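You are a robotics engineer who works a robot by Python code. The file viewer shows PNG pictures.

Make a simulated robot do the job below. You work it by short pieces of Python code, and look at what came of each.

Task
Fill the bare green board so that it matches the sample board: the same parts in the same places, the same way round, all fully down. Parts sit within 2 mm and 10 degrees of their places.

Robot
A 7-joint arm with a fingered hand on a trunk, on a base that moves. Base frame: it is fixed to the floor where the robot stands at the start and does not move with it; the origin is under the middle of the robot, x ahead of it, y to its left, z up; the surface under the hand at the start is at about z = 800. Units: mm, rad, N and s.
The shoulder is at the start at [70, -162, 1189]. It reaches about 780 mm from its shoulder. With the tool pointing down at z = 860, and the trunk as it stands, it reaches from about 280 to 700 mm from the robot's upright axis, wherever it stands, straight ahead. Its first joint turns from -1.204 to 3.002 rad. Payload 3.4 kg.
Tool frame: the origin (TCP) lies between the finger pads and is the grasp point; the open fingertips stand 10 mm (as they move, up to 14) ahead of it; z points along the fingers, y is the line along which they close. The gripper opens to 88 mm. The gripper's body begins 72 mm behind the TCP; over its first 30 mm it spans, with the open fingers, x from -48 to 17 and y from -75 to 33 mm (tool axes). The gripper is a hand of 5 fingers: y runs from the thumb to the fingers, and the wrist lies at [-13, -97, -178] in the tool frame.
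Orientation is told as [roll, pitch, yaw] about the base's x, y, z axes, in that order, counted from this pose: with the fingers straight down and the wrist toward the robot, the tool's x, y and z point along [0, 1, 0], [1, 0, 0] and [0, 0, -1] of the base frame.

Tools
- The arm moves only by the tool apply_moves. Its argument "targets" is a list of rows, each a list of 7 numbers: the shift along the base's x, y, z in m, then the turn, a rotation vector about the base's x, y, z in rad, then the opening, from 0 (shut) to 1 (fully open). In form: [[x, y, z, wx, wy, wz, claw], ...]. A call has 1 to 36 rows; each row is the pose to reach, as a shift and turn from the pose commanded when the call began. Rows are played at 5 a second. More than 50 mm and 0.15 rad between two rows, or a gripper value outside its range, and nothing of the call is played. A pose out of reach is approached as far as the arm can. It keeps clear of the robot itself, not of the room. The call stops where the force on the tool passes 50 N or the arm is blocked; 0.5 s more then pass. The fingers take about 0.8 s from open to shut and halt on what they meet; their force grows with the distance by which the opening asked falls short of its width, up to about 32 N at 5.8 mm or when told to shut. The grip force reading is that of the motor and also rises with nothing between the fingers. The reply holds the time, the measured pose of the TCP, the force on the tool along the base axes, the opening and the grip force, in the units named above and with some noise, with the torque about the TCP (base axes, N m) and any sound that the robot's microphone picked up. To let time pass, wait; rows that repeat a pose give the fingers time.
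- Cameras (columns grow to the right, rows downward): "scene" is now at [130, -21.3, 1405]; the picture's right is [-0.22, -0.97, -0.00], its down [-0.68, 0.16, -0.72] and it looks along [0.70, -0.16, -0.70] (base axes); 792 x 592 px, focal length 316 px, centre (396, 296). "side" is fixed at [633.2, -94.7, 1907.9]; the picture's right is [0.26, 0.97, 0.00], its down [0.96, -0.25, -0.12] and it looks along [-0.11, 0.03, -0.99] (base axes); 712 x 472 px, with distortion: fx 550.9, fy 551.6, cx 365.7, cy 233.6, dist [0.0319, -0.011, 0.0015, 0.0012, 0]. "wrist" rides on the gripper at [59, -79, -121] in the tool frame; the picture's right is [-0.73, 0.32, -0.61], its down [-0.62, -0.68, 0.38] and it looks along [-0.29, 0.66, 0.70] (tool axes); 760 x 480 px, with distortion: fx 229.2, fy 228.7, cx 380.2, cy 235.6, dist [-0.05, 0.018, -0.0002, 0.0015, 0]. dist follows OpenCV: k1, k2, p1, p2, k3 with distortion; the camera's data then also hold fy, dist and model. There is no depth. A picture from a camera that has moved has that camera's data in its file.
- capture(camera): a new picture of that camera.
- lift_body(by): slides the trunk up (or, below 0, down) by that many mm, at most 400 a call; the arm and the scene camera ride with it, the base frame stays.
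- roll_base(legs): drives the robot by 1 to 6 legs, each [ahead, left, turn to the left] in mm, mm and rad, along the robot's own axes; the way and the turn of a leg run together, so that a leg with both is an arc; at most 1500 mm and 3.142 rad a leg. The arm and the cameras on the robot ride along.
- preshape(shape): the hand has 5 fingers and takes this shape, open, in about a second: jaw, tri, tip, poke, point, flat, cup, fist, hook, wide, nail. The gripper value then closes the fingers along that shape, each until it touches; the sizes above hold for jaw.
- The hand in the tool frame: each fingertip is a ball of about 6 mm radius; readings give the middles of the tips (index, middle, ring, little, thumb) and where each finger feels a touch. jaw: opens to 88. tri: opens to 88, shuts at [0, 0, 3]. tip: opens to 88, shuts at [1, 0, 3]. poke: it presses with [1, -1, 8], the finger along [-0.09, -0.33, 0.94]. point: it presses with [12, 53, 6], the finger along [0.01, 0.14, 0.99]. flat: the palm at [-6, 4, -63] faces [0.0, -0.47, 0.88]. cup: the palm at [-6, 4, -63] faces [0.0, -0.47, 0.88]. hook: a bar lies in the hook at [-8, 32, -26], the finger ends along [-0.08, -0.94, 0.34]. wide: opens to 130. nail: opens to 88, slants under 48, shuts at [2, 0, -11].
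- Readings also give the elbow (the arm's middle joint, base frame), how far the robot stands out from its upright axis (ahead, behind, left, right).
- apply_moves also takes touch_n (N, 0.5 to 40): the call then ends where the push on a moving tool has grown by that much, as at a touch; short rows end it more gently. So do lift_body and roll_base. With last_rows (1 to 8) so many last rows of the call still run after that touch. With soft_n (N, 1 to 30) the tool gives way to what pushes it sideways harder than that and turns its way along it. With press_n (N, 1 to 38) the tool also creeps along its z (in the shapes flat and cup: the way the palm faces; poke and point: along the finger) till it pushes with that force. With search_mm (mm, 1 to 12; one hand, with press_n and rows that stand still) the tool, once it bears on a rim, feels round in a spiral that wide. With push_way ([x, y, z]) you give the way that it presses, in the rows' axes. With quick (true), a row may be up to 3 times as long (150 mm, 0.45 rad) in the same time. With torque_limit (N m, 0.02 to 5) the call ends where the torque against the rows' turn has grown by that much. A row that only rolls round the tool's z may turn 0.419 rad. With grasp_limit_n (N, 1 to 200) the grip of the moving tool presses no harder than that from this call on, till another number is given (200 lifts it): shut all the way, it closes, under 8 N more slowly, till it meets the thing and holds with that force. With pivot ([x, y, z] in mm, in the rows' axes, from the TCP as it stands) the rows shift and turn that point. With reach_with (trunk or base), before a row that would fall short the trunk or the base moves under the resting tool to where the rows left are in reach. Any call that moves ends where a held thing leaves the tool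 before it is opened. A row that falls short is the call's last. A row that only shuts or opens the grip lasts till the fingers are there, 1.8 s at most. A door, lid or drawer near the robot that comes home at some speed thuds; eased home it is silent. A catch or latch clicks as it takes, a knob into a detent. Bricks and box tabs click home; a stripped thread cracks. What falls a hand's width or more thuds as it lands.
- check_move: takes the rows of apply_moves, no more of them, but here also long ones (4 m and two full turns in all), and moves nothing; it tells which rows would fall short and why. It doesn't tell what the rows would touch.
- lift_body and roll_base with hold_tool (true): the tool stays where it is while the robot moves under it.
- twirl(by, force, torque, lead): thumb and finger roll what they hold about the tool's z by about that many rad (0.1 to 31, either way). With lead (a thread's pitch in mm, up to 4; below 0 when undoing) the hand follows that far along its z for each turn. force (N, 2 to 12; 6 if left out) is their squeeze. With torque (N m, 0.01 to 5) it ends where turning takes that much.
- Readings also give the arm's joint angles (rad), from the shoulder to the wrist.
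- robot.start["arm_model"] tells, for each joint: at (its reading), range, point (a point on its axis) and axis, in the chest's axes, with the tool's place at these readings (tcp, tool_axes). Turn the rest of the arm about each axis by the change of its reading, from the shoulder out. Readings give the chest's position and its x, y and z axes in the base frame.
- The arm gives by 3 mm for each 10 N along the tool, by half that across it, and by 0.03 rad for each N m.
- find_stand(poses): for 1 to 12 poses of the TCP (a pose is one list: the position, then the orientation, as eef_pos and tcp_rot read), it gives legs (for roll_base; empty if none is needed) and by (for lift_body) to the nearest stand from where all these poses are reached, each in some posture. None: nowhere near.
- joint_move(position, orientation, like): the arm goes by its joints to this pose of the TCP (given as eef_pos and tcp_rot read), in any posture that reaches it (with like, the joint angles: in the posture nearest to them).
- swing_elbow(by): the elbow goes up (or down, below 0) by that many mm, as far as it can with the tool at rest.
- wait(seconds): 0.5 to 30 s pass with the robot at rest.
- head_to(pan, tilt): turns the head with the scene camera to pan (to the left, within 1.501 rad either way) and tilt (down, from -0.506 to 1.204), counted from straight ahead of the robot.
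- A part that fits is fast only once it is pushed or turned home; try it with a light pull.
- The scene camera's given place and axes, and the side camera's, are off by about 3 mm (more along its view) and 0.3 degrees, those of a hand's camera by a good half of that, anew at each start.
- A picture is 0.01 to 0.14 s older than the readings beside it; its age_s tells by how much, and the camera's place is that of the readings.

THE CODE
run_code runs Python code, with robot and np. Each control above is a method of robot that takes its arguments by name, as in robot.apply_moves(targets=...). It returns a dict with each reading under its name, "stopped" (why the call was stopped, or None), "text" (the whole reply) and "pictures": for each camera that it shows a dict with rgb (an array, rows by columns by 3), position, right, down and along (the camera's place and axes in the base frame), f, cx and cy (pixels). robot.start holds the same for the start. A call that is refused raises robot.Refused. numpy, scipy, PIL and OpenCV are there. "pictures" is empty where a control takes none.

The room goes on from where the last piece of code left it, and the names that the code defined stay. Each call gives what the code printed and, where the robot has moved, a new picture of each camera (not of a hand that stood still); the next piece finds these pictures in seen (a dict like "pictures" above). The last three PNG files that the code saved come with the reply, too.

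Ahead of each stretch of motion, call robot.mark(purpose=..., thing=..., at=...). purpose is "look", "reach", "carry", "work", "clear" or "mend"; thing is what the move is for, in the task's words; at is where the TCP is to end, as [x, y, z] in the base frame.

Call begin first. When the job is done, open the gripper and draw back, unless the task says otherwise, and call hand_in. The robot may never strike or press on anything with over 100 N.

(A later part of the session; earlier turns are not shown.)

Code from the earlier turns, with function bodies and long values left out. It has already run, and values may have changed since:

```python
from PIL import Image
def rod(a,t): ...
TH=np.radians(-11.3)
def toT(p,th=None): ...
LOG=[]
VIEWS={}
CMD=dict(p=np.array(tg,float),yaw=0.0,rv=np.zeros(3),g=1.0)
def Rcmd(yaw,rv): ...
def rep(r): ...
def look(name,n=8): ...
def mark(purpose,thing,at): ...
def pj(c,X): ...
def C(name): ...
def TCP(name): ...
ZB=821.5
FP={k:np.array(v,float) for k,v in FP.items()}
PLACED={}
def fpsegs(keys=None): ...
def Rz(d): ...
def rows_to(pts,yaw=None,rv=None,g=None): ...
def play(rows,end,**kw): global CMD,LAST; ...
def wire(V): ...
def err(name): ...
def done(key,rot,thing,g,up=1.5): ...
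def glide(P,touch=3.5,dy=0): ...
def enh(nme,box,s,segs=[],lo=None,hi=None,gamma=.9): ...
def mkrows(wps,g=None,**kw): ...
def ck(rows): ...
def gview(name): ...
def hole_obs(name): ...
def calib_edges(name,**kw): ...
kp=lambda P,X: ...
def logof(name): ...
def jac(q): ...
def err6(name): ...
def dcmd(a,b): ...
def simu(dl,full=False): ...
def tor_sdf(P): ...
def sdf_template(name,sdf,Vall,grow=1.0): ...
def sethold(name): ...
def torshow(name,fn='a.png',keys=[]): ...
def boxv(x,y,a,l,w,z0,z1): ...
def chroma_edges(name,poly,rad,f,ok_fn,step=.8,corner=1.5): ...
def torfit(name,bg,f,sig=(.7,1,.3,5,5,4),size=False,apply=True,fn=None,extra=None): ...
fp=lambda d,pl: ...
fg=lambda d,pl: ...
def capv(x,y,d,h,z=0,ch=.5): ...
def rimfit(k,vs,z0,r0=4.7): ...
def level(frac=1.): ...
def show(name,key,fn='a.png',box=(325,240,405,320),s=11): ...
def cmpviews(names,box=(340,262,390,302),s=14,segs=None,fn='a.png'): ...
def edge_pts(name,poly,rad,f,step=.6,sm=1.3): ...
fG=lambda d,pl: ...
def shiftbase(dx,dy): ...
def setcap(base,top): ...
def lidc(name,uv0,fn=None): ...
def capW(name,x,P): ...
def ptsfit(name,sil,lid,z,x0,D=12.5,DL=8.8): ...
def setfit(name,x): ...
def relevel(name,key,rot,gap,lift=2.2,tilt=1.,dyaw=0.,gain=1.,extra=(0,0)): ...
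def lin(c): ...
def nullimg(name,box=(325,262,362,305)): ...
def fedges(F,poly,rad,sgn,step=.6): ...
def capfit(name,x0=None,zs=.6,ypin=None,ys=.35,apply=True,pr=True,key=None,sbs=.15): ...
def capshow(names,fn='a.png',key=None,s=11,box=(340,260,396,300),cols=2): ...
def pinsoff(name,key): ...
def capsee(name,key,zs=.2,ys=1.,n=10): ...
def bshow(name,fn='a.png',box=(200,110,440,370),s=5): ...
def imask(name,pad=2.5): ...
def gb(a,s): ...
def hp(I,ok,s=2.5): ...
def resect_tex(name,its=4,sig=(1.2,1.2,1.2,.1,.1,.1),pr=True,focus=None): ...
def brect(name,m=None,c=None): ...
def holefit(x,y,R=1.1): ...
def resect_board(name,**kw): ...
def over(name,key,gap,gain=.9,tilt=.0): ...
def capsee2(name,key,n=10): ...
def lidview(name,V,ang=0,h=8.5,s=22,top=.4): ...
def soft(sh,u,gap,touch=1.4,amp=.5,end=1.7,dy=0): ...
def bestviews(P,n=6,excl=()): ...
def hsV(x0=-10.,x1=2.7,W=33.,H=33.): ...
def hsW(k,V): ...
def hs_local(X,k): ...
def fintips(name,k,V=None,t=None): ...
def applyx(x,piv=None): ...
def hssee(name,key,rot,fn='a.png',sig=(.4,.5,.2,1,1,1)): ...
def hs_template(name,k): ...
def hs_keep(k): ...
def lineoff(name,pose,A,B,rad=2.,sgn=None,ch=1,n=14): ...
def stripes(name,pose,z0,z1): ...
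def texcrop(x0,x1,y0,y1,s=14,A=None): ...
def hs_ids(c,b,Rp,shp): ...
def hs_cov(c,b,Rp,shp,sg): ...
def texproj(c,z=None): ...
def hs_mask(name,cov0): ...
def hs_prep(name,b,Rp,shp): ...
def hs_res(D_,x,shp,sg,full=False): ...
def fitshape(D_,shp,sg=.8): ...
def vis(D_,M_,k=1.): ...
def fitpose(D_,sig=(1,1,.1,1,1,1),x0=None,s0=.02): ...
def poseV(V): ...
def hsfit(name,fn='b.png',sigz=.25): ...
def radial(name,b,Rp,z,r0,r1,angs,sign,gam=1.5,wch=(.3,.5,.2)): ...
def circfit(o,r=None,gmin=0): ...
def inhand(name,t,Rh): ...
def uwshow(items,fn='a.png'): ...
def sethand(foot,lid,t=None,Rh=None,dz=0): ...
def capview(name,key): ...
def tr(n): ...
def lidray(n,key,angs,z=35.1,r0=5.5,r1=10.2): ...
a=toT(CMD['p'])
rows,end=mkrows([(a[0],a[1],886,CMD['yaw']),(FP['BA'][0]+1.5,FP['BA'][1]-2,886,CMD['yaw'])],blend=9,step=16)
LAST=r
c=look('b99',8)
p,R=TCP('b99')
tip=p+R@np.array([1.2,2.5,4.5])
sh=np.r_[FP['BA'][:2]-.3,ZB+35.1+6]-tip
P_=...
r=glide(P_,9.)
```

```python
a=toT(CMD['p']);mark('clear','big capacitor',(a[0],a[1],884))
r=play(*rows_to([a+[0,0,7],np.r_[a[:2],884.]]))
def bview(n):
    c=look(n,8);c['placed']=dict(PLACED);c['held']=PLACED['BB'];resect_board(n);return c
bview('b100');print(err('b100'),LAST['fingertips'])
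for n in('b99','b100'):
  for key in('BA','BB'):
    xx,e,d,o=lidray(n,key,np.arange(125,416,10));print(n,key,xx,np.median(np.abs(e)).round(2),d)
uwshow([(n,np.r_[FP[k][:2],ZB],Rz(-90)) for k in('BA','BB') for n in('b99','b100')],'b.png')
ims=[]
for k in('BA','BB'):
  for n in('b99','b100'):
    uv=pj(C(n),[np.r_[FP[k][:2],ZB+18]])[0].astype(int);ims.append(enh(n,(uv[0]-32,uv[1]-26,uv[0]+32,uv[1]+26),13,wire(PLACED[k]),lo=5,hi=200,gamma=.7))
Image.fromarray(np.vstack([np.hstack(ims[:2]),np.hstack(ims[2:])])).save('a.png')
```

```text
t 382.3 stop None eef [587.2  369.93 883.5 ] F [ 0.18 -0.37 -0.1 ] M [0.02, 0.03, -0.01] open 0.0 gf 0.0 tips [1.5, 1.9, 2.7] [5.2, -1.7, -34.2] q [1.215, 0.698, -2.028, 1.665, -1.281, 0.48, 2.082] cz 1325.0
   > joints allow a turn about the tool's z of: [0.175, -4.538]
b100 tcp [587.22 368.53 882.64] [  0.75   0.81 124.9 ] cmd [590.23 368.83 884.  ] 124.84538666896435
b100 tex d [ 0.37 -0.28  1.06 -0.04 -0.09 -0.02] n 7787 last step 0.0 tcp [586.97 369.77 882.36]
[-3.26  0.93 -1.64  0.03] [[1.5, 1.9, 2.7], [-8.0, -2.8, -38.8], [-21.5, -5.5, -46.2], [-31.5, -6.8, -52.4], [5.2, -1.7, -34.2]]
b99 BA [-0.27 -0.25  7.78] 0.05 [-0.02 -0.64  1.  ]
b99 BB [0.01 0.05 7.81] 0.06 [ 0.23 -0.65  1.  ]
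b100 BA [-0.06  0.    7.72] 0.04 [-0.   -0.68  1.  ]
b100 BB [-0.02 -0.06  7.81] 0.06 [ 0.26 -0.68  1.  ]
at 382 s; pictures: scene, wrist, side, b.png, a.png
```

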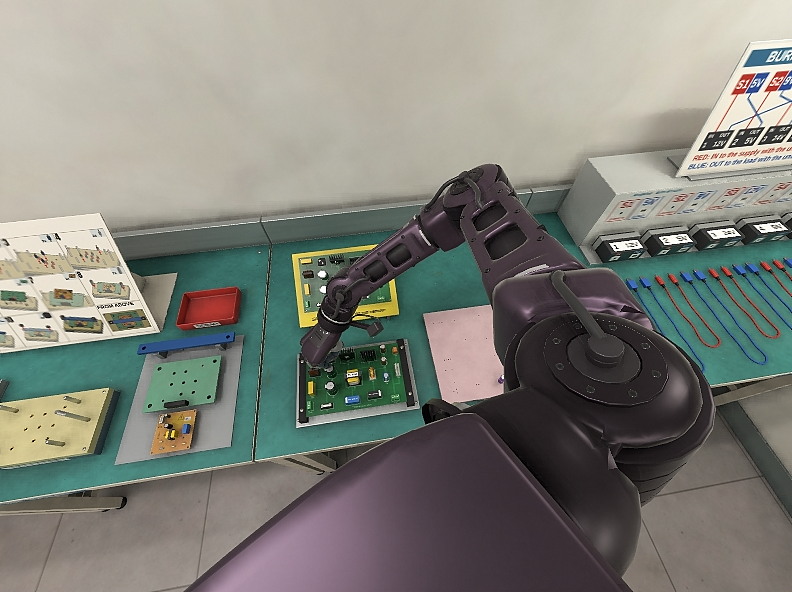

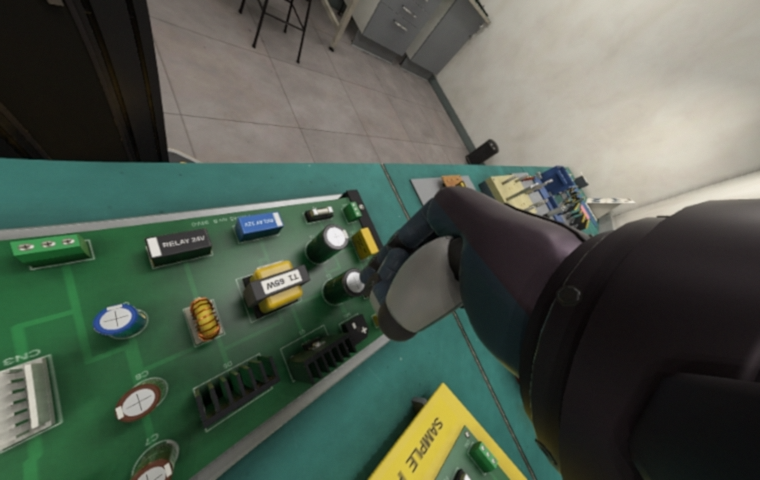

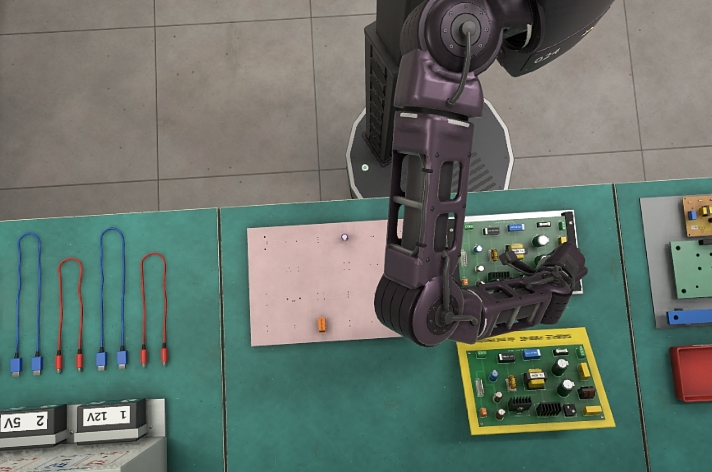

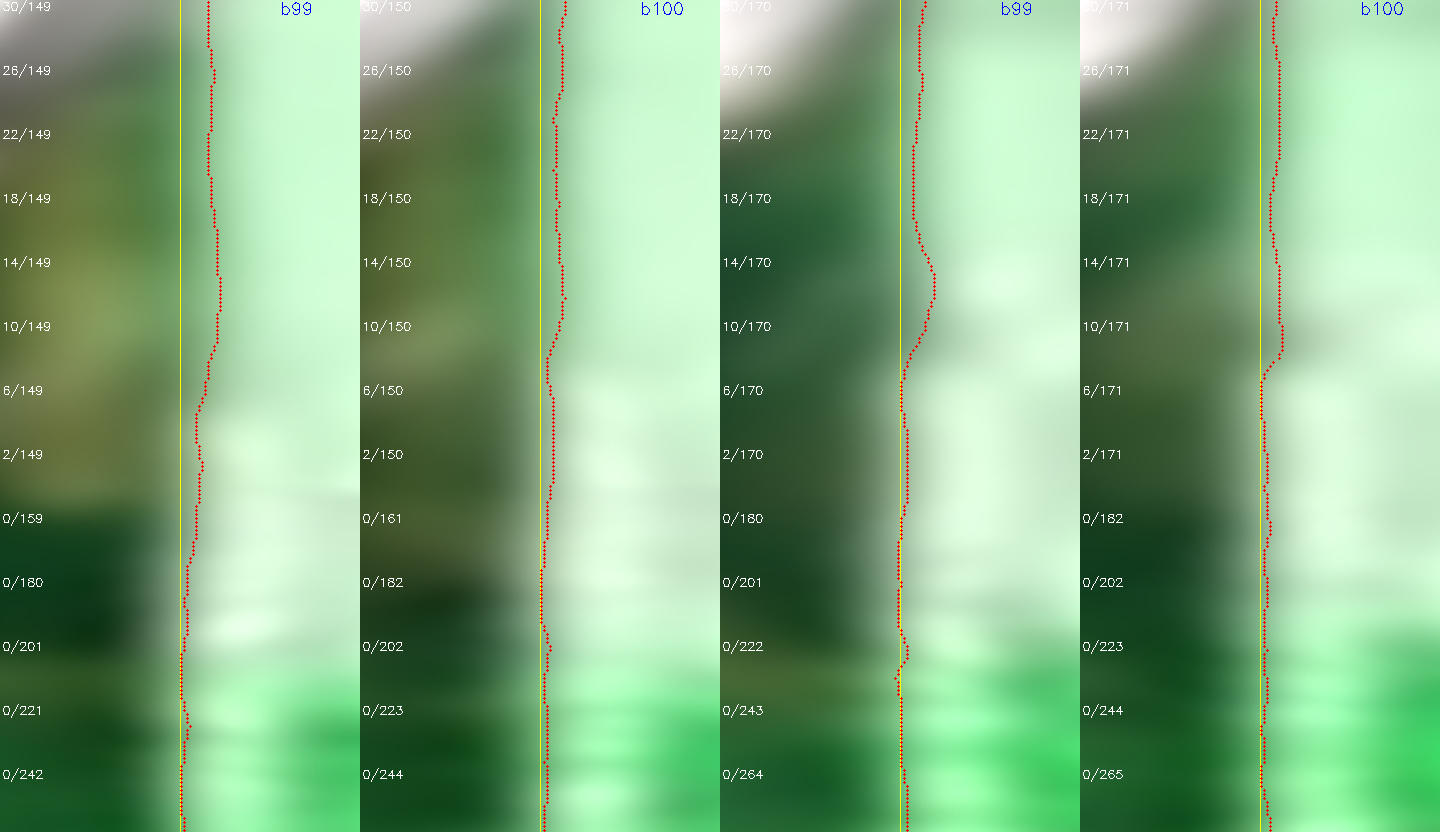

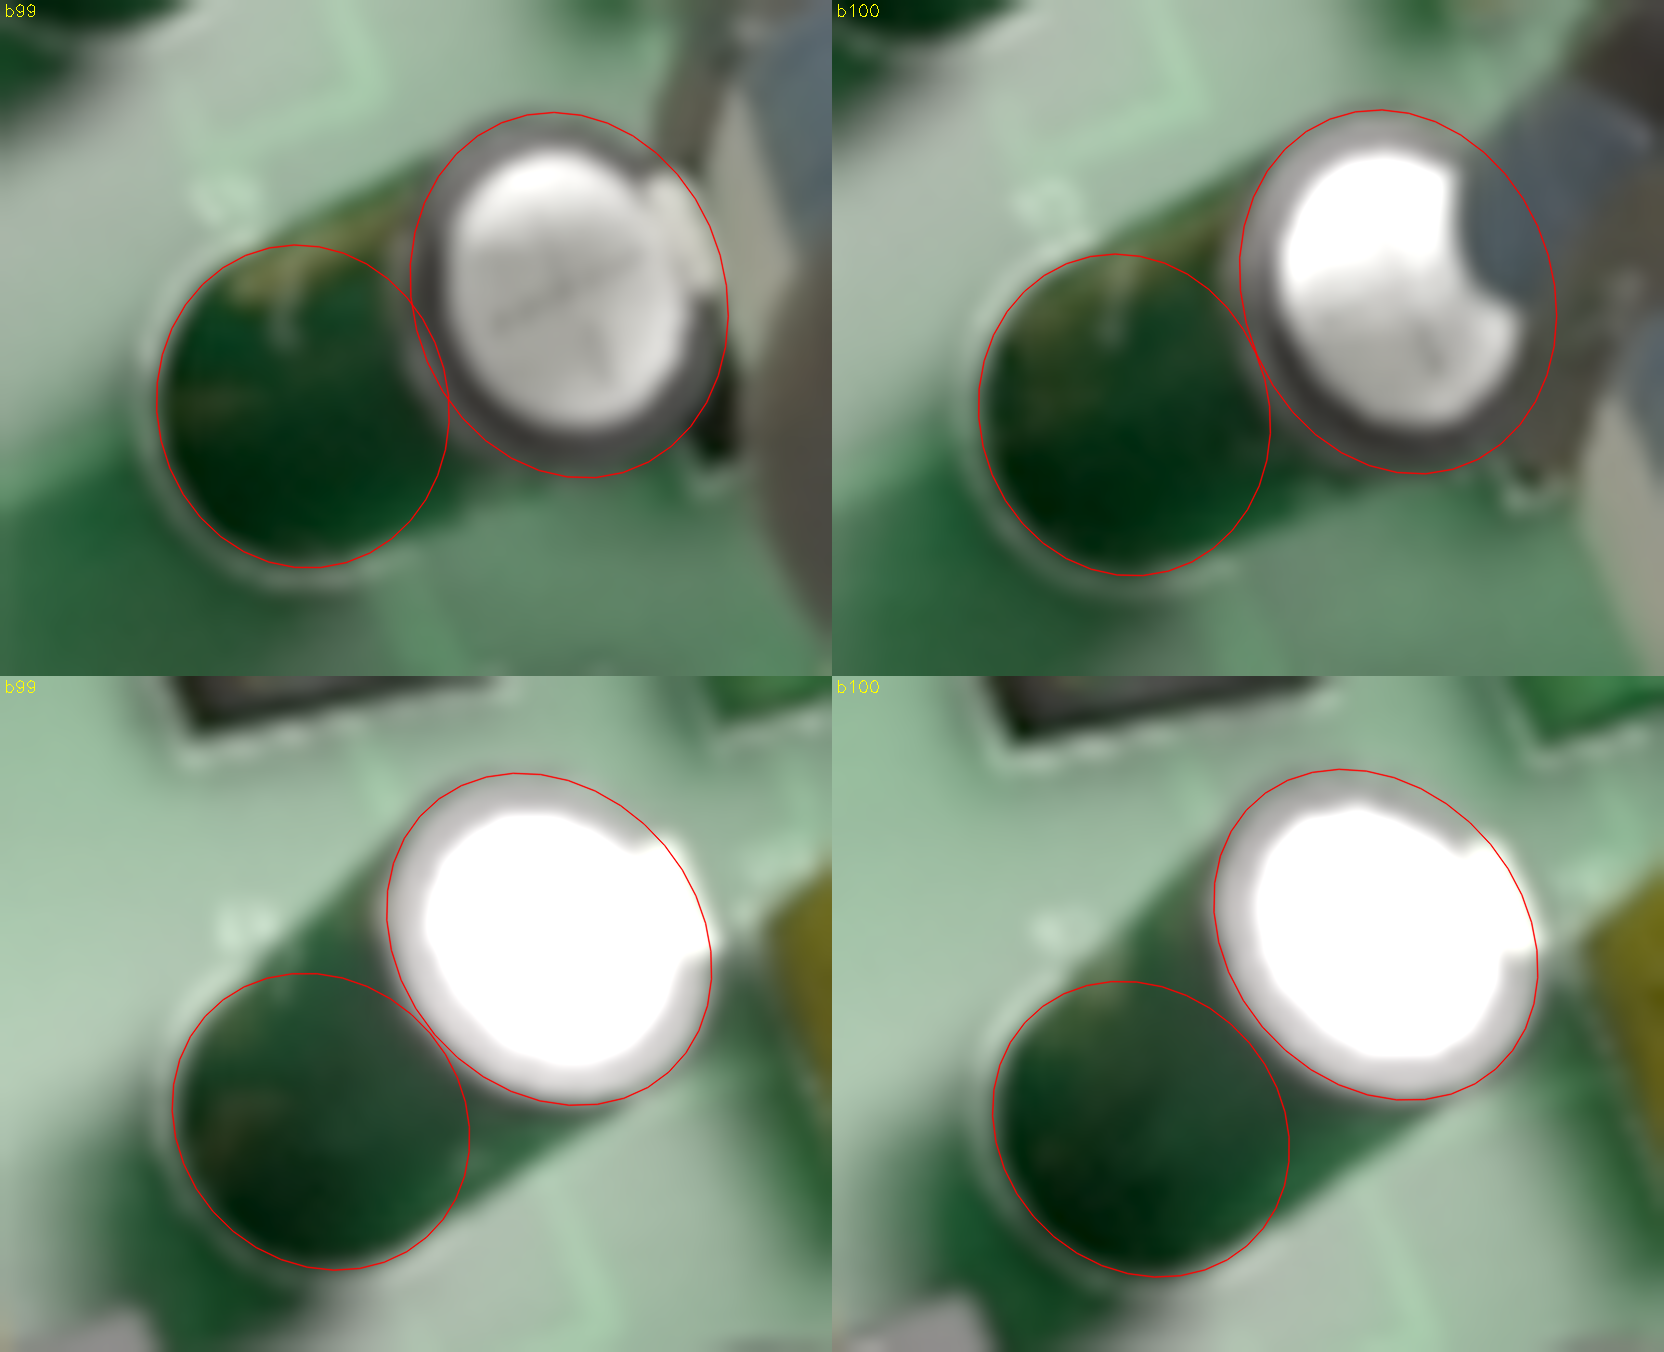

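```python
for k,V in PLACED.items():
    V=np.array(V);zt=V[:,2].max();T_=V[V[:,2]>zt-.6];print(k,FP[k],'top',(zt-ZB).round(1),'centre',T_[:,:2].mean(0),'span',np.ptp(T_[:,:2],axis=0))
Image.fromarray(np.clip(C('b100')['rgb'][180:480,0:420],0,255).astype(np.uint8)).resize((1680,1200),Image.LANCZOS).save('a.png')
Image.fromarray(np.clip(C('b93')['rgb'][90:420,40:420],0,255).astype(np.uint8)).resize((1520,1320),Image.LANCZOS).save('b.png')
```

```text
RB [516.95 330.28  14.45  30.5 ] top 15.3 centre [516.95 330.28] span [12.88 28.43]
FU [513.79 386.26  11.3   27.3 ] top 11.4 centre [513.79 386.26] span [ 6.35 20.32]
RK [521.11 282.21  14.46  30.48] top 15.1 centre [521.11 282.21] span [12.88 28.43]
GB [510.21 238.18  11.31  17.25] top 13.5 centre [510.21 238.18] span [ 6.74 15.42]
GA [518.64 421.23  17.25  11.31] top 13.5 centre [518.64 421.23] span [15.42  6.74]
HD [572.35 224.29  29.33  10.59] top 11.4 centre [572.34 228.09] span [24.2   1.26]
OT [617.39 223.43  12.45  11.27] top 13.5 centre [617.39 223.43] span [10.42  6.73]
BR [620.93 374.55  20.43  20.43] top 7.6 centre [621.85 375.48] span [18.7  18.68]
X1 [624.85 410.6   11.3   27.32] top 18.6 centre [624.85 410.6 ] span [ 9.57 25.33]
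X2 [554.81 416.33  27.29  11.29] top 18.6 centre [554.81 416.33] span [25.33  9.57]
CH [592.82 410.53  19.28  25.41] top 23.4 centre [592.82 410.53] span [ 4.46 23.11]
TO [569.15 282.31  23.33  15.25] top 27.2 centre [569.15 282.31] span [6.39 0.02]
TR [565.03 324.36  31.34  37.3 ] top 30.5 centre [565.03 324.36] span [11.19 35.08]
CA [623.26 250.3   14.16] top 24.6 centre [623.26 250.3 ] span [12.5 12.5]
CB [593.19 252.39  14.17] top 24.6 centre [593.19 252.39] span [12.5 12.5]
CC [555.16 252.31  14.2 ] top 24.6 centre [555.16 252.31] span [12.5 12.5]
HS1 [617.04 334.5   23.31  35.3 ] top 33.1 centre [620.84 334.51] span [13.49 33.24]
HS2 [613.15 286.45  23.29  35.3 ] top 33.1 centre [609.35 286.44] span [13.49 33.24]
BA [584.91 372.37  23.2 ] top 35.1 centre [584.91 372.37] span [21.3 21.3]
BB [546.89 372.27  23.19] top 35.1 centre [546.89 372.27] span [21.3 21.3]
at 382 s; pictures: a.png, b.png
```

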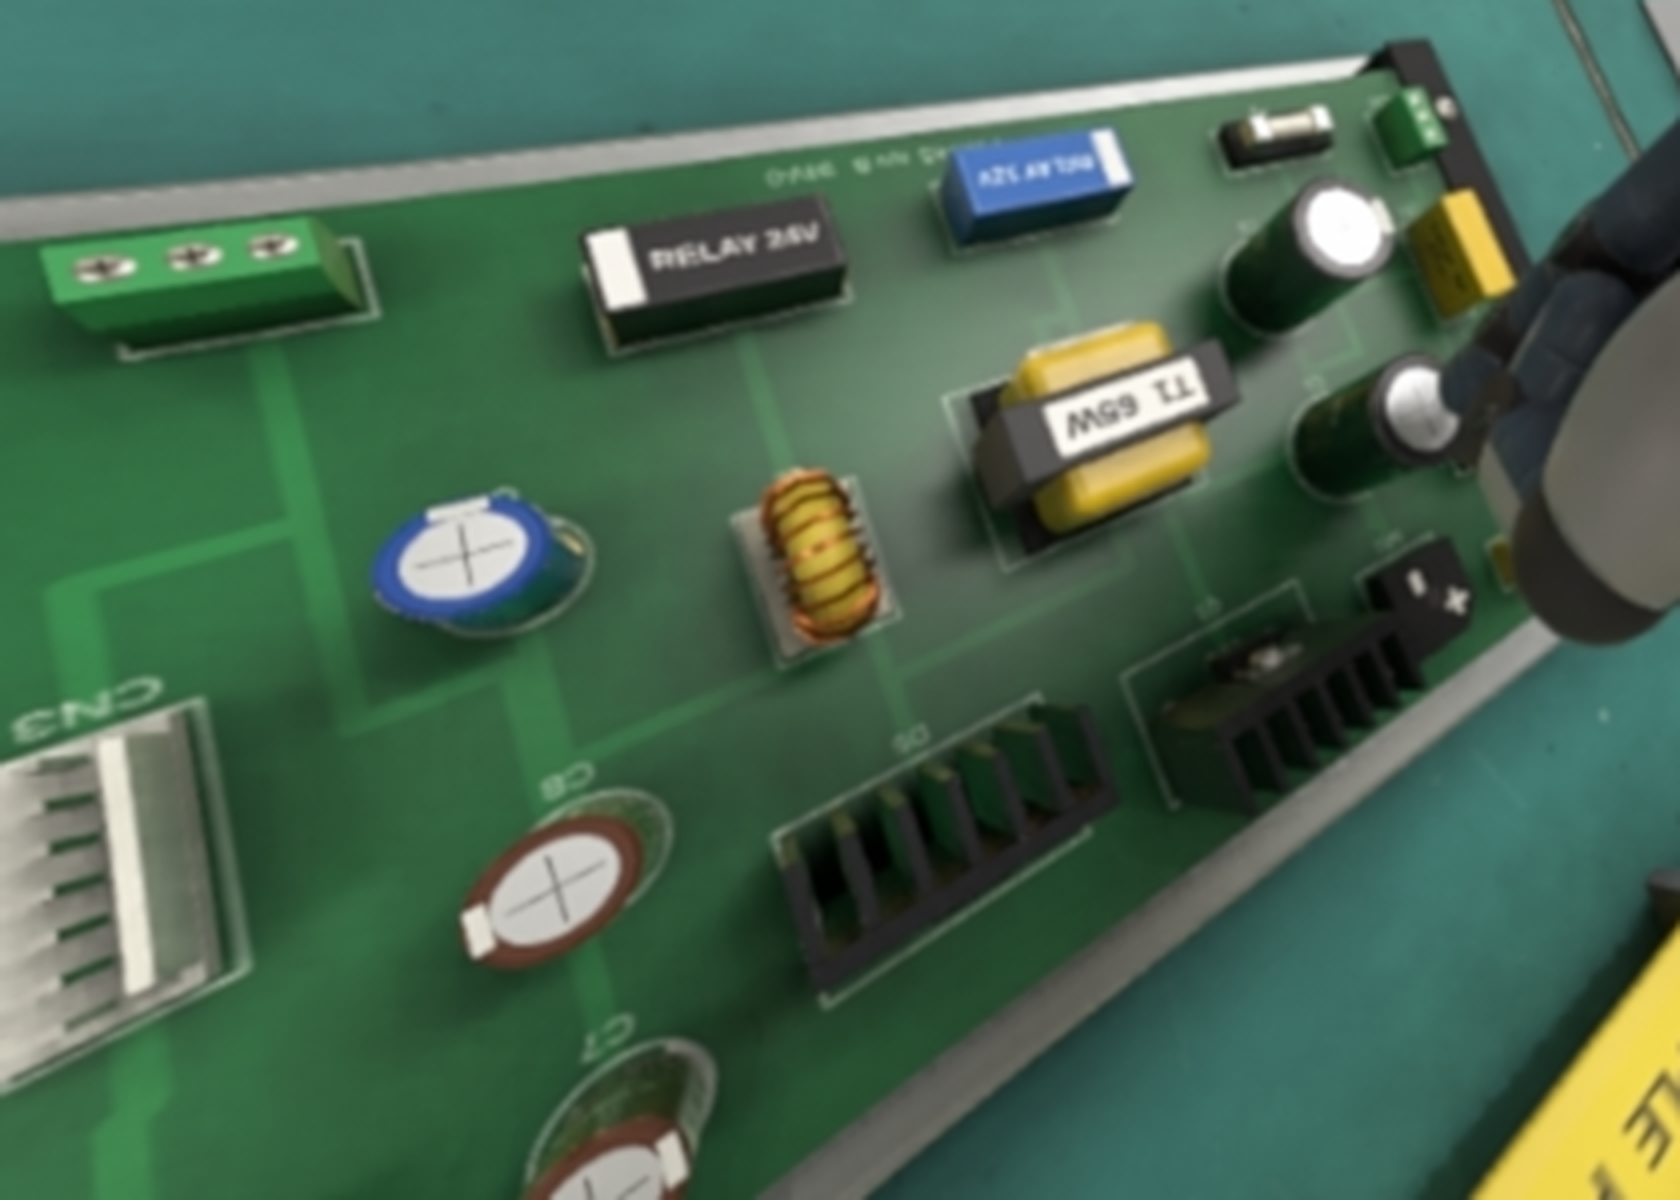

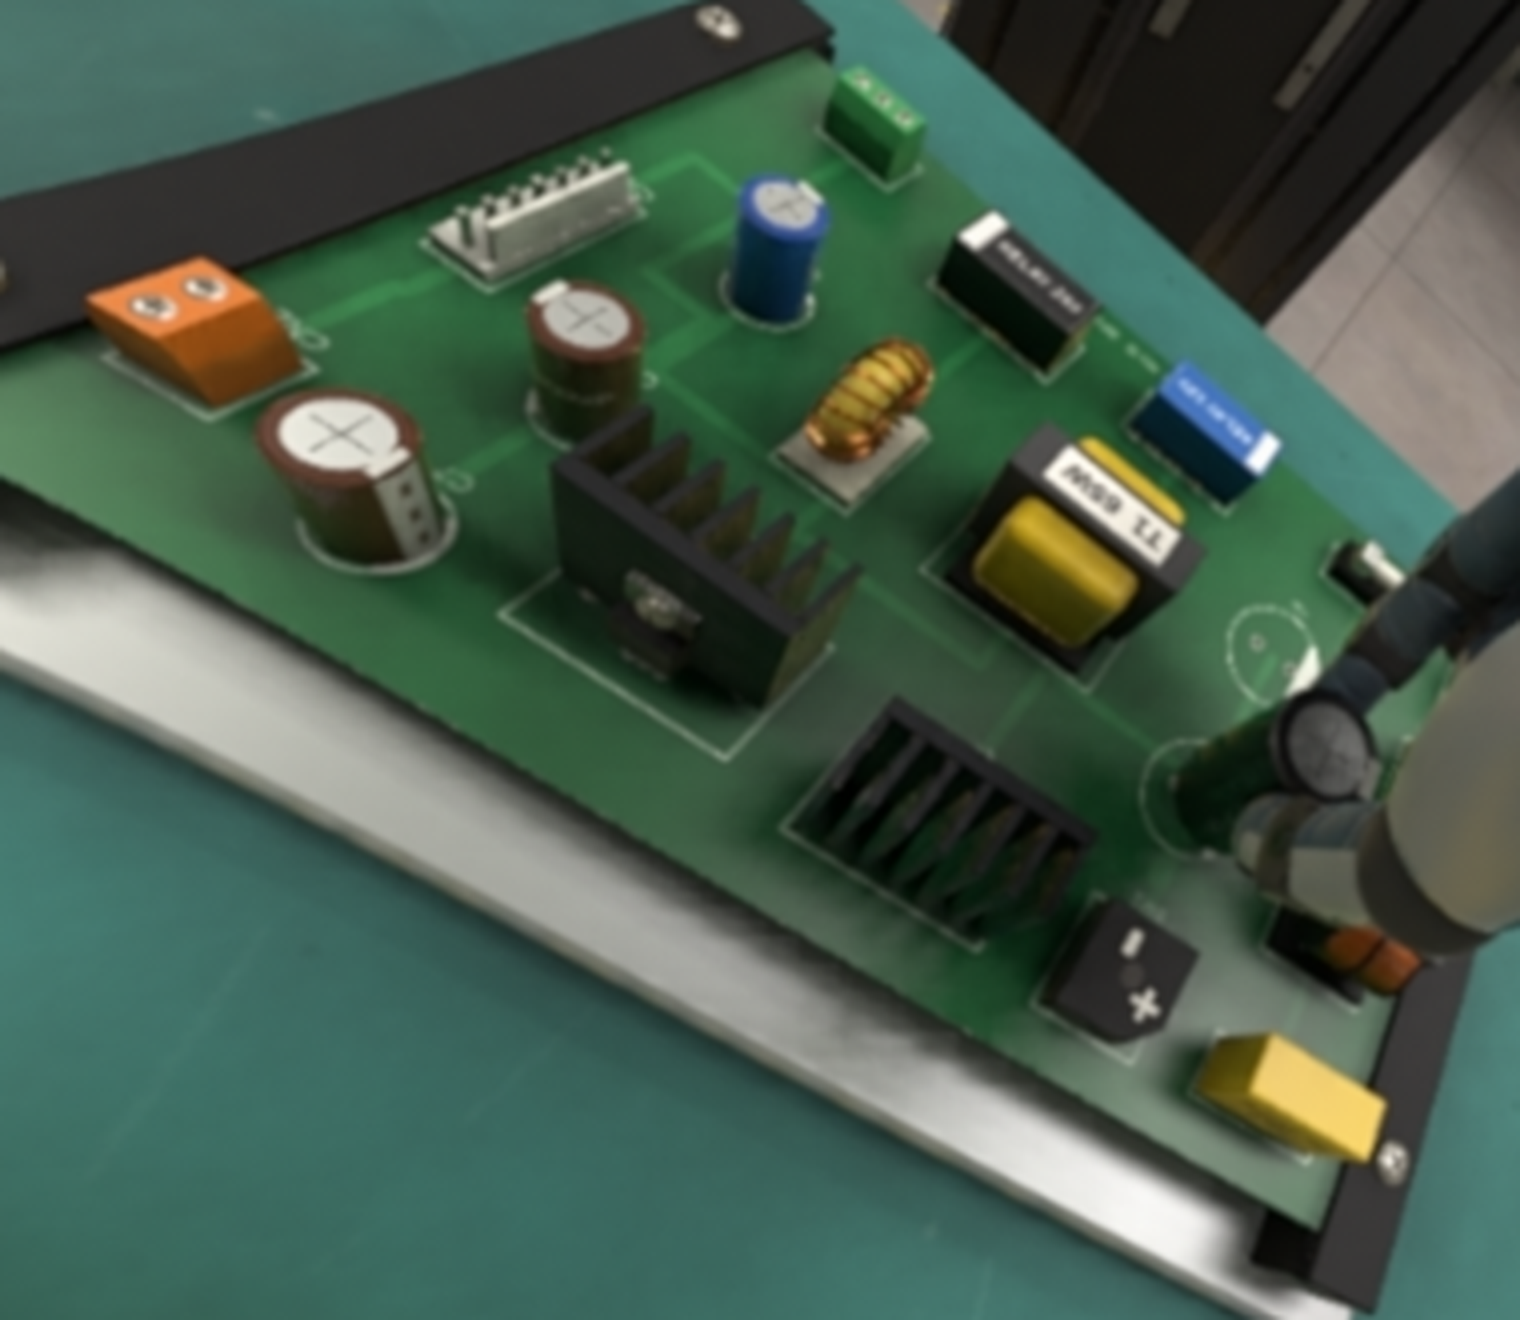

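```python
TIPC=np.array([1.7,1.2,2.7]);NV=[101];ERR=[err('b100')[:3]*[1,1,.5]];HEARD={}
PR={'CH':((0,0),23.4,'choke'),'X1':((0,0),18.6,'yellow capacitor'),'X2':((0,0),18.6,'yellow capacitor'),'BR':((0,0),7.6,'bridge rectifier'),'HS1':((2.5,0),34,'heat sink'),'HS2':((-2.5,0),34,'heat sink'),'TR':((0,0),30.5,'transformer'),'TO':((0,0),27.2,'toroid coil'),
    'CB':((0,0),24.6,'brown capacitor'),'CA':((0,0),24.6,'brown capacitor'),'CC':((0,0),24.6,'blue capacitor'),'OT':((0,0),13.5,'orange terminal'),'HD':((0,3.0),11.4,'header'),'GB':((0,0),13.5,'green terminal'),'GA':((0,0),13.5,'green terminal'),'FU':((0,0),11.4,'fuse holder'),'RK':((0,0),15.1,'black relay'),'RB':((0,0),15.3,'blue relay')}
def ptarget(key,yaw):
    o,h,th=PR[key];R=rod(np.array([0,0,1.]),-TH)@Rcmd(yaw,CMD['rv']);return np.r_[FP[key][:2]+o,ZB+h+6]-R@TIPC
def goto(key,yaw=None,zc=878,above=6,dry=False):
    yaw=CMD['yaw'] if yaw is None else yaw;T=ptarget(key,yaw);A=T-ERR[-1];a=toT(CMD['p'])
    rows,end=mkrows([(a[0],a[1],max(zc,a[2]+.1),CMD['yaw']),(A[0],A[1],max(zc,A[2]+above+3),yaw),(*A[:2],A[2]+above,yaw)],blend=8,step=24)
    t=ck(rows+[rows[-1][:2]+[rows[-1][2]-(above+7)/1000]+rows[-1][3:]]);print(key,len(rows),t[:160])
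    if dry or 'every row' not in t:return None
    mark('reach',PR[key][2],T);r=play(rows,end);n='b%d'%NV[0];NV[0]+=1;bview(n);ERR.append(err(n)[:3]*[1,1,.6]);return n
def pressit(key,n,touch=7.):
    p,R=TCP(n);o,h,th=PR[key];sh=np.r_[FP[key][:2]+o,ZB+h+6]-(p+R@TIPC);print('to go',sh);mark('work',th,p+sh)
    zs=np.arange(sh[2]+2.2,sh[2]-(3.2+touch*.45),-1.3);P_=([[sh[0]*.7,sh[1]*.7,zs[0]*.5]] if zs[0]<-3 or np.hypot(*sh[:2])>1.5 else [])+[[sh[0]*.9,sh[1]*.9,min(z,0)] for z in zs]
    r=glide(P_,touch);HEARD[key]=r.get('heard');print('>>>',key,'heard',HEARD[key],'stopped',bool(r['stopped']));return r
def pk(key,yaw=None,touch=7.,zc=878):
    n=goto(key,yaw,zc)
    if n:return pressit(key,n,touch)
for k in('CH','X1','BR','HS1','TR','TO','CB','OT','HD','GB','FU'):goto(k,dry=True)
r=pk('CH',touch=8)
```

```text
CH 4 every row is in reach
X1 5 every row is in reach
BR 5 every row is in reach
HS1 4 every row is in reach
TR 4 every row is in reach
TO 7 every row is in reach
CB 8 every row is in reach
OT 10 every row is in reach
HD 9 every row is in reach
GB 10 every row is in reach
FU 7 every row is in reach
CH 4 every row is in reach
t 383.5 stop None eef [594.17 410.07 863.1 ] F [ 0.65  0.33 -0.8 ] M [-0.02, -0.05, 0.0] open 0.0 gf 0.1 tips [2.8, 0.5, 3.2] [5.2, -1.7, -34.2] q [1.148, 0.562, -1.962, 1.473, -1.208, 0.522, 2.007] cz 1325.0
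   > joints allow a turn about the tool's z of: [0.175, -4.538]
b101 tcp [595.28 410.09 861.83] [  0.89   0.71 124.9 ] cmd [598.15 409.63 863.15] 124.84538666896435
b101 tex d [ 0.55 -0.39 -0.69 -0.01  0.02 -0.03] n 5929 last step 0.0 tcp [595.2  410.02 862.76]
to go [-0.28  0.55 -6.44]
t 385.6 stop stopped in row 8: the force on the tool changed by as much as was asked; the commanded pose now lies on the row's line, as far along as the tool got eef [593.58 412.51 857.7 ] F [-0.63 -0.94  1.7 ] M [-0.02, -0.01, 0.02] open 0.0 gf 0.0 tips [1.8, -1.8, 2.8] [6.1, -3.1, -34.1] q [1.134, 0.548, -1.953, 1.447, -1.201, 0.524, 1.991] cz 1325.0
   > touch: [[3.7, 1.3, 8.6], -, -, -, -]
   > joints allow a turn about the tool's z of: [0.175, -4.538]
   > stopped in row 8: the force on the tool changed by as much as was asked; the commanded pose now lies on the row's line, as far along as the tool got
>>> CH heard None stopped True
at 386 s; pictures: scene, wrist, side
```

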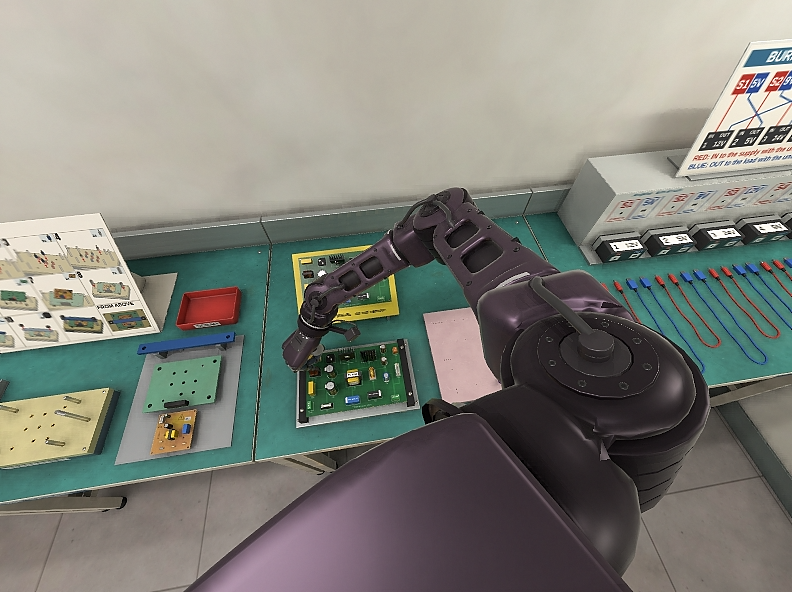

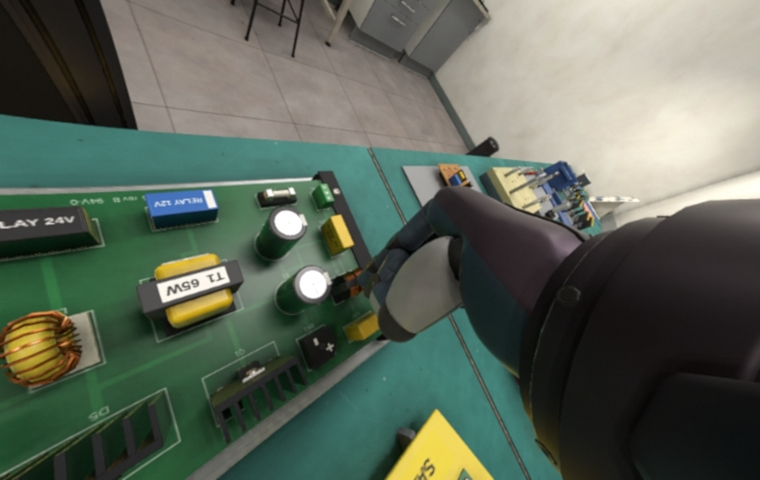

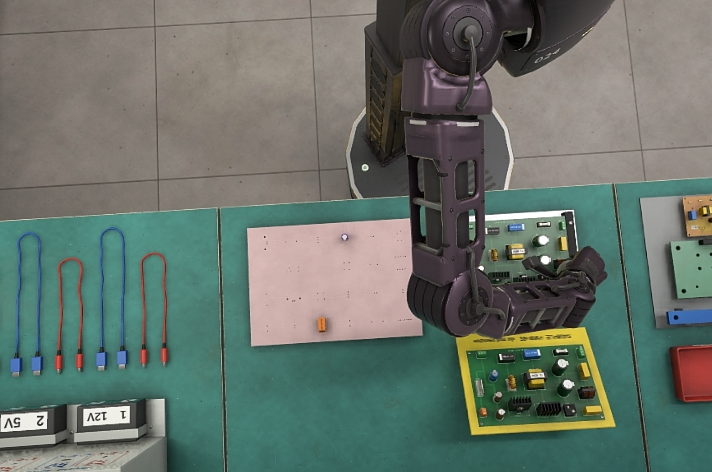

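```python
r=pk('X1',touch=6,zc=864)
if r is not None and r['stopped']:r=pk('BR',touch=7,zc=859)
if r is not None and r['stopped']:r=pk('HS1',touch=11,zc=874)
```

```text
X1 2 every row is in reach
t 386.7 stop None eef [626.82 409.97 857.4 ] F [0.78 0.16 0.6 ] M [0.0, 0.01, -0.01] open 0.0 gf 0.0 tips [1.4, -0.6, 1.9] [6.2, -1.2, -33.8] q [1.107, 0.548, -1.871, 1.321, -1.11, 0.63, 1.84] cz 1325.0
   > joints allow a turn about the tool's z of: [0.349, -1.571]
b102 tcp [627.61 409.64 857.18] [  0.78   0.6  124.97] cmd [629.87 410.23 857.77] 124.84538666896435
b102 tex d [ 0.56 -0.87  0.53  0.    0.01 -0.07] n 5571 last step 0.0 tcp [626.95 410.54 857.44]
to go [-0.01  0.1  -5.93]
t 388.4 stop stopped in row 6: the force on the tool changed by as much as was asked; the commanded pose now lies on the row's line, as far along as the tool got eef [626.92 410.5  854.5 ] F [ 0.29 -0.96  3.8 ] M [0.01, 0.05, -0.04] open 0.0 gf 0.1 tips [1.6, -0.3, 2.8] [6.2, -1.2, -33.8] q [1.093, 0.538, -1.864, 1.302, -1.107, 0.63, 1.826] cz 1325.0
   > touch: [[4.0, 2.7, 8.9], -, -, -, -]
   > joints allow a turn about the tool's z of: [0.349, -1.396]
   > stopped in row 6: the force on the tool changed by as much as was asked; the commanded pose now lies on the row's line, as far along as the tool got
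>>> X1 heard None stopped True
BR 3 every row is in reach
t 389.5 stop None eef [622.81 373.89 844.1 ] F [-0.88 -0.18 -0.2 ] M [0.03, 0.03, 0.0] open 0.0 gf 0.0 tips [1.6, -0.3, 2.8] [6.2, -1.2, -33.8] q [1.063, 0.632, -1.871, 1.374, -1.115, 0.604, 1.782] cz 1325.0
   > joints allow a turn about the tool's z of: [0.349, -4.363]
b103 tcp [623.15 374.4  844.09] [  0.86   0.69 124.85] cmd [625.93 374.27 846.73] 124.84538666896435
b103 tex d [ 0.19  0.46 -0.11 -0.05  0.    0.02] n 5588 last step 0.0 tcp [623.52 374.41 844.14]
to go [-0.5   0.18 -3.62]
t 391.4 stop stopped in row 7: the force on the tool changed by as much as was asked; the commanded pose now lies on the row's line, as far along as the tool got eef [621.79 375.93 842.  ] F [ 1.04 -0.61  3.  ] M [0.0, 0.0, -0.02] open 0.0 gf 0.0 tips [2.1, -0.2, 1.2] [6.2, -1.2, -33.8] q [1.059, 0.623, -1.871, 1.363, -1.114, 0.602, 1.782] cz 1325.0
   > touch: [[4.4, 2.9, 8.0], -, -, -, -]
   > joints allow a turn about the tool's z of: [0.349, -4.363]
   > stopped in row 7: the force on the tool changed by as much as was asked; the commanded pose now lies on the row's line, as far along as the tool got
>>> BR heard None stopped True
HS1 5 every row is in reach
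t 392.7 stop None eef [620.26 335.13 875.1 ] F [-0.57  0.8  -0.6 ] M [0.05, -0.01, 0.0] open 0.0 gf 0.0 tips [2.0, -0.7, 2.6] [6.2, -1.2, -33.8] q [1.136, 0.785, -1.913, 1.569, -1.162, 0.595, 1.841] cz 1325.0
   > joints allow a turn about the tool's z of: [0.175, -4.363]
b104 tcp [621.58 336.93 873.95] [  0.66   0.65 124.87] cmd [624.02 334.39 874.49] 124.84538666896435
b104 tex d [ 0.21 -0.75 -0.71 -0.02 -0.01 -0.01] n 6156 last step 0.0 tcp [621.05 336.79 874.9 ]
to go [ 0.58 -2.26 -7.97]
t 394.9 stop stopped in row 8: the force on the tool changed by as much as was asked; the commanded pose now lies on the row's line, as far along as the tool got eef [620.55 333.15 869.9 ] F [-0.27 -0.67  1.9 ] M [0.0, 0.02, -0.02] open 0.0 gf 0.1 tips [2.7, -0.1, 2.4] [5.7, -2.4, -33.8] q [1.114, 0.78, -1.901, 1.539, -1.147, 0.6, 1.81] cz 1324.9
   > touch: [[4.4, 2.8, 9.0], -, -, -, -]
   > joints allow a turn about the tool's z of: [0.349, -4.363]
   > stopped in row 8: the force on the tool changed by as much as was asked; the commanded pose now lies on the row's line, as far along as the tool got
>>> HS1 heard None stopped True
at 395 s; pictures: scene, wrist, side
```

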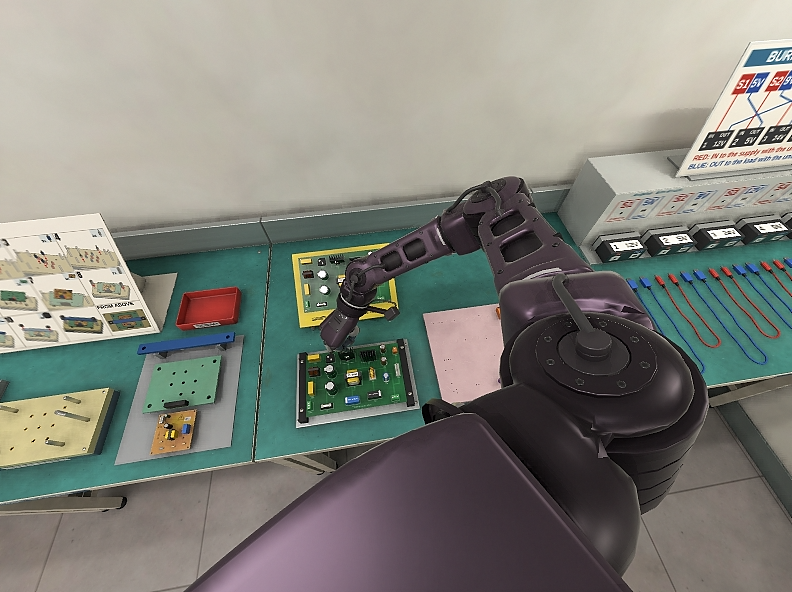

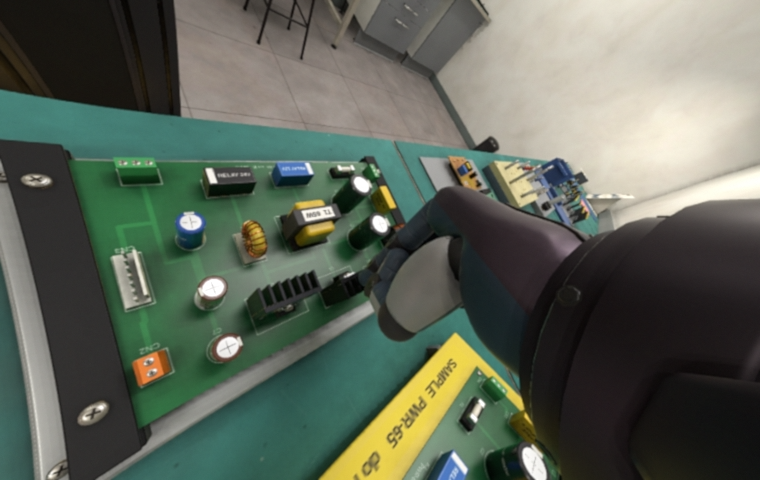

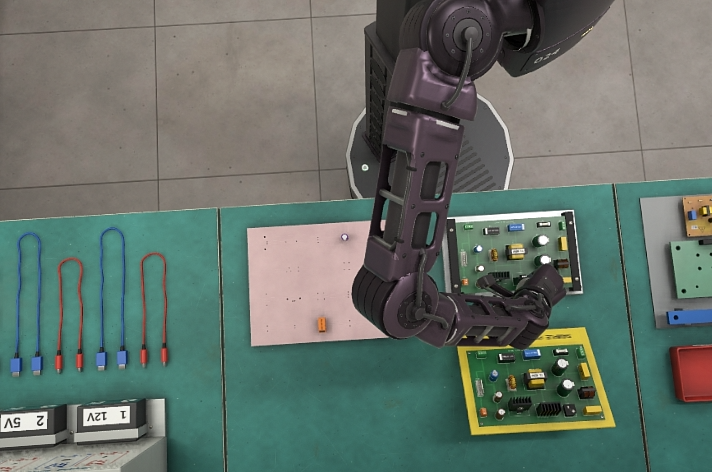

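```python
TIPC=np.array([2.4,1.2,4.2])
r=pk('TR',touch=11,zc=876)
if r is not None and r['stopped']:r=pk('TO',touch=6,zc=872)
if r is not None and r['stopped']:r=pk('CB',touch=6,zc=869)
```

```text
TR 4 every row is in reach
t 396.1 stop None eef [565.93 323.77 870.1 ] F [-0.53 -0.41  0.2 ] M [-0.01, 0.03, 0.01] open 0.0 gf 0.0 tips [2.0, 0.4, 3.4] [6.5, -1.8, -34.4] q [1.162, 0.812, -2.056, 1.77, -1.393, 0.426, 2.1] cz 1325.0
   > joints allow a turn about the tool's z of: [0.0, -3.491]
b105 tcp [566.   326.02 868.3 ] [  0.76   0.61 124.88] cmd [570.65 322.41 870.69] 124.84538666896435
b105 tex d [ 0.25  0.73 -1.58 -0.01 -0.02  0.  ] n 6429 last step 0.0 tcp [566.99 325.   869.32]
to go [ 0.72 -0.19 -4.41]
t 398.2 stop stopped in row 8: the force on the tool changed by as much as was asked; the commanded pose now lies on the row's line, as far along as the tool got eef [567.24 326.38 865.  ] F [-1.29 -1.18  3.2 ] M [0.01, 0.01, 0.05] open 0.0 gf 0.1 tips [1.7, 0.2, 3.1] [6.5, -1.8, -34.4] q [1.147, 0.806, -2.044, 1.749, -1.37, 0.431, 2.07] cz 1325.4
   > touch: [[3.9, 2.6, 9.1], -, -, -, -]
   > joints allow a turn about the tool's z of: [0.0, -3.491]
   > stopped in row 8: the force on the tool changed by as much as was asked; the commanded pose now lies on the row's line, as far along as the tool got
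>>> TR heard None stopped True
TO 3 every row is in reach
t 399.1 stop None eef [573.2  281.78 871.6 ] F [ 0.1  -0.49 -0.4 ] M [0.0, -0.01, 0.0] open 0.0 gf 0.0 tips [2.7, -0.1, 1.4] [6.5, -1.8, -34.4] q [1.127, 0.941, -2.025, 1.799, -1.321, 0.463, 1.937] cz 1324.0
   > joints allow a turn about the tool's z of: [0.175, -3.316]
b106 tcp [573.1  281.87 870.6 ] [  0.67   0.59 124.9 ] cmd [575.46 280.18 868.45] 124.84538666896435
b106 tex d [0.2  0.13 0.28 0.02 0.01 0.02] n 4136 last step 0.0 tcp [573.31 282.13 870.45]
to go [-1.49  0.63 -8.83]
t 401.1 stop stopped in row 7: the force on the tool changed by as much as was asked; the commanded pose now lies on the row's line, as far along as the tool got eef [571.34 280.9  862.3 ] F [-0.08  0.39  0.4 ] M [-0.01, 0.01, -0.02] open 0.0 gf 0.0 tips [2.7, -0.1, 1.4] [6.5, -1.8, -34.4] q [1.103, 0.925, -2.019, 1.773, -1.314, 0.452, 1.918] cz 1324.0
   > touch: [[1.0, 2.5, 8.9], -, -, -, -]
   > joints allow a turn about the tool's z of: [0.175, -3.316]
   > stopped in row 7: the force on the tool changed by as much as was asked; the commanded pose now lies on the row's line, as far along as the tool got
>>> TO heard None stopped True
CB 2 every row is in reach
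t 402.0 stop None eef [594.37 253.38 864.2 ] F [-0.55 -0.82  0.6 ] M [0.02, -0.02, 0.0] open 0.0 gf 0.2 tips [2.5, 1.2, 3.1] [6.5, -1.8, -34.4] q [1.061, 1.005, -1.941, 1.716, -1.175, 0.543, 1.71] cz 1324.0
   > joints allow a turn about the tool's z of: [0.349, -3.316]
b107 tcp [594.41 251.59 863.02] [  0.87   0.59 124.87] cmd [597.98 250.88 863.83] 124.84538666896435
b107 tex d [ 0.77  0.44  0.31  0.02 -0.01  0.02] n 3012 last step 0.01 tcp [595.13 252.26 863.09]
to go [ 0.74  0.6  -4.09]
t 403.6 stop stopped in row 6: the force on the tool changed by as much as was asked; the commanded pose now lies on the row's line, as far along as the tool got eef [596.04 253.2  858.8 ] F [0.59 0.63 0.2 ] M [0.01, -0.02, 0.0] open 0.0 gf 0.0 tips [2.4, -0.6, 2.0] [6.0, -3.0, -33.6] q [1.051, 0.995, -1.937, 1.7, -1.169, 0.539, 1.7] cz 1324.0
   > touch: [[4.2, 2.0, 7.8], -, -, -, -]
   > joints allow a turn about the tool's z of: [0.349, -3.316]
   > stopped in row 6: the force on the tool changed by as much as was asked; the commanded pose now lies on the row's line, as far along as the tool got
>>> CB heard None stopped True
at 404 s; pictures: scene, wrist, side
```

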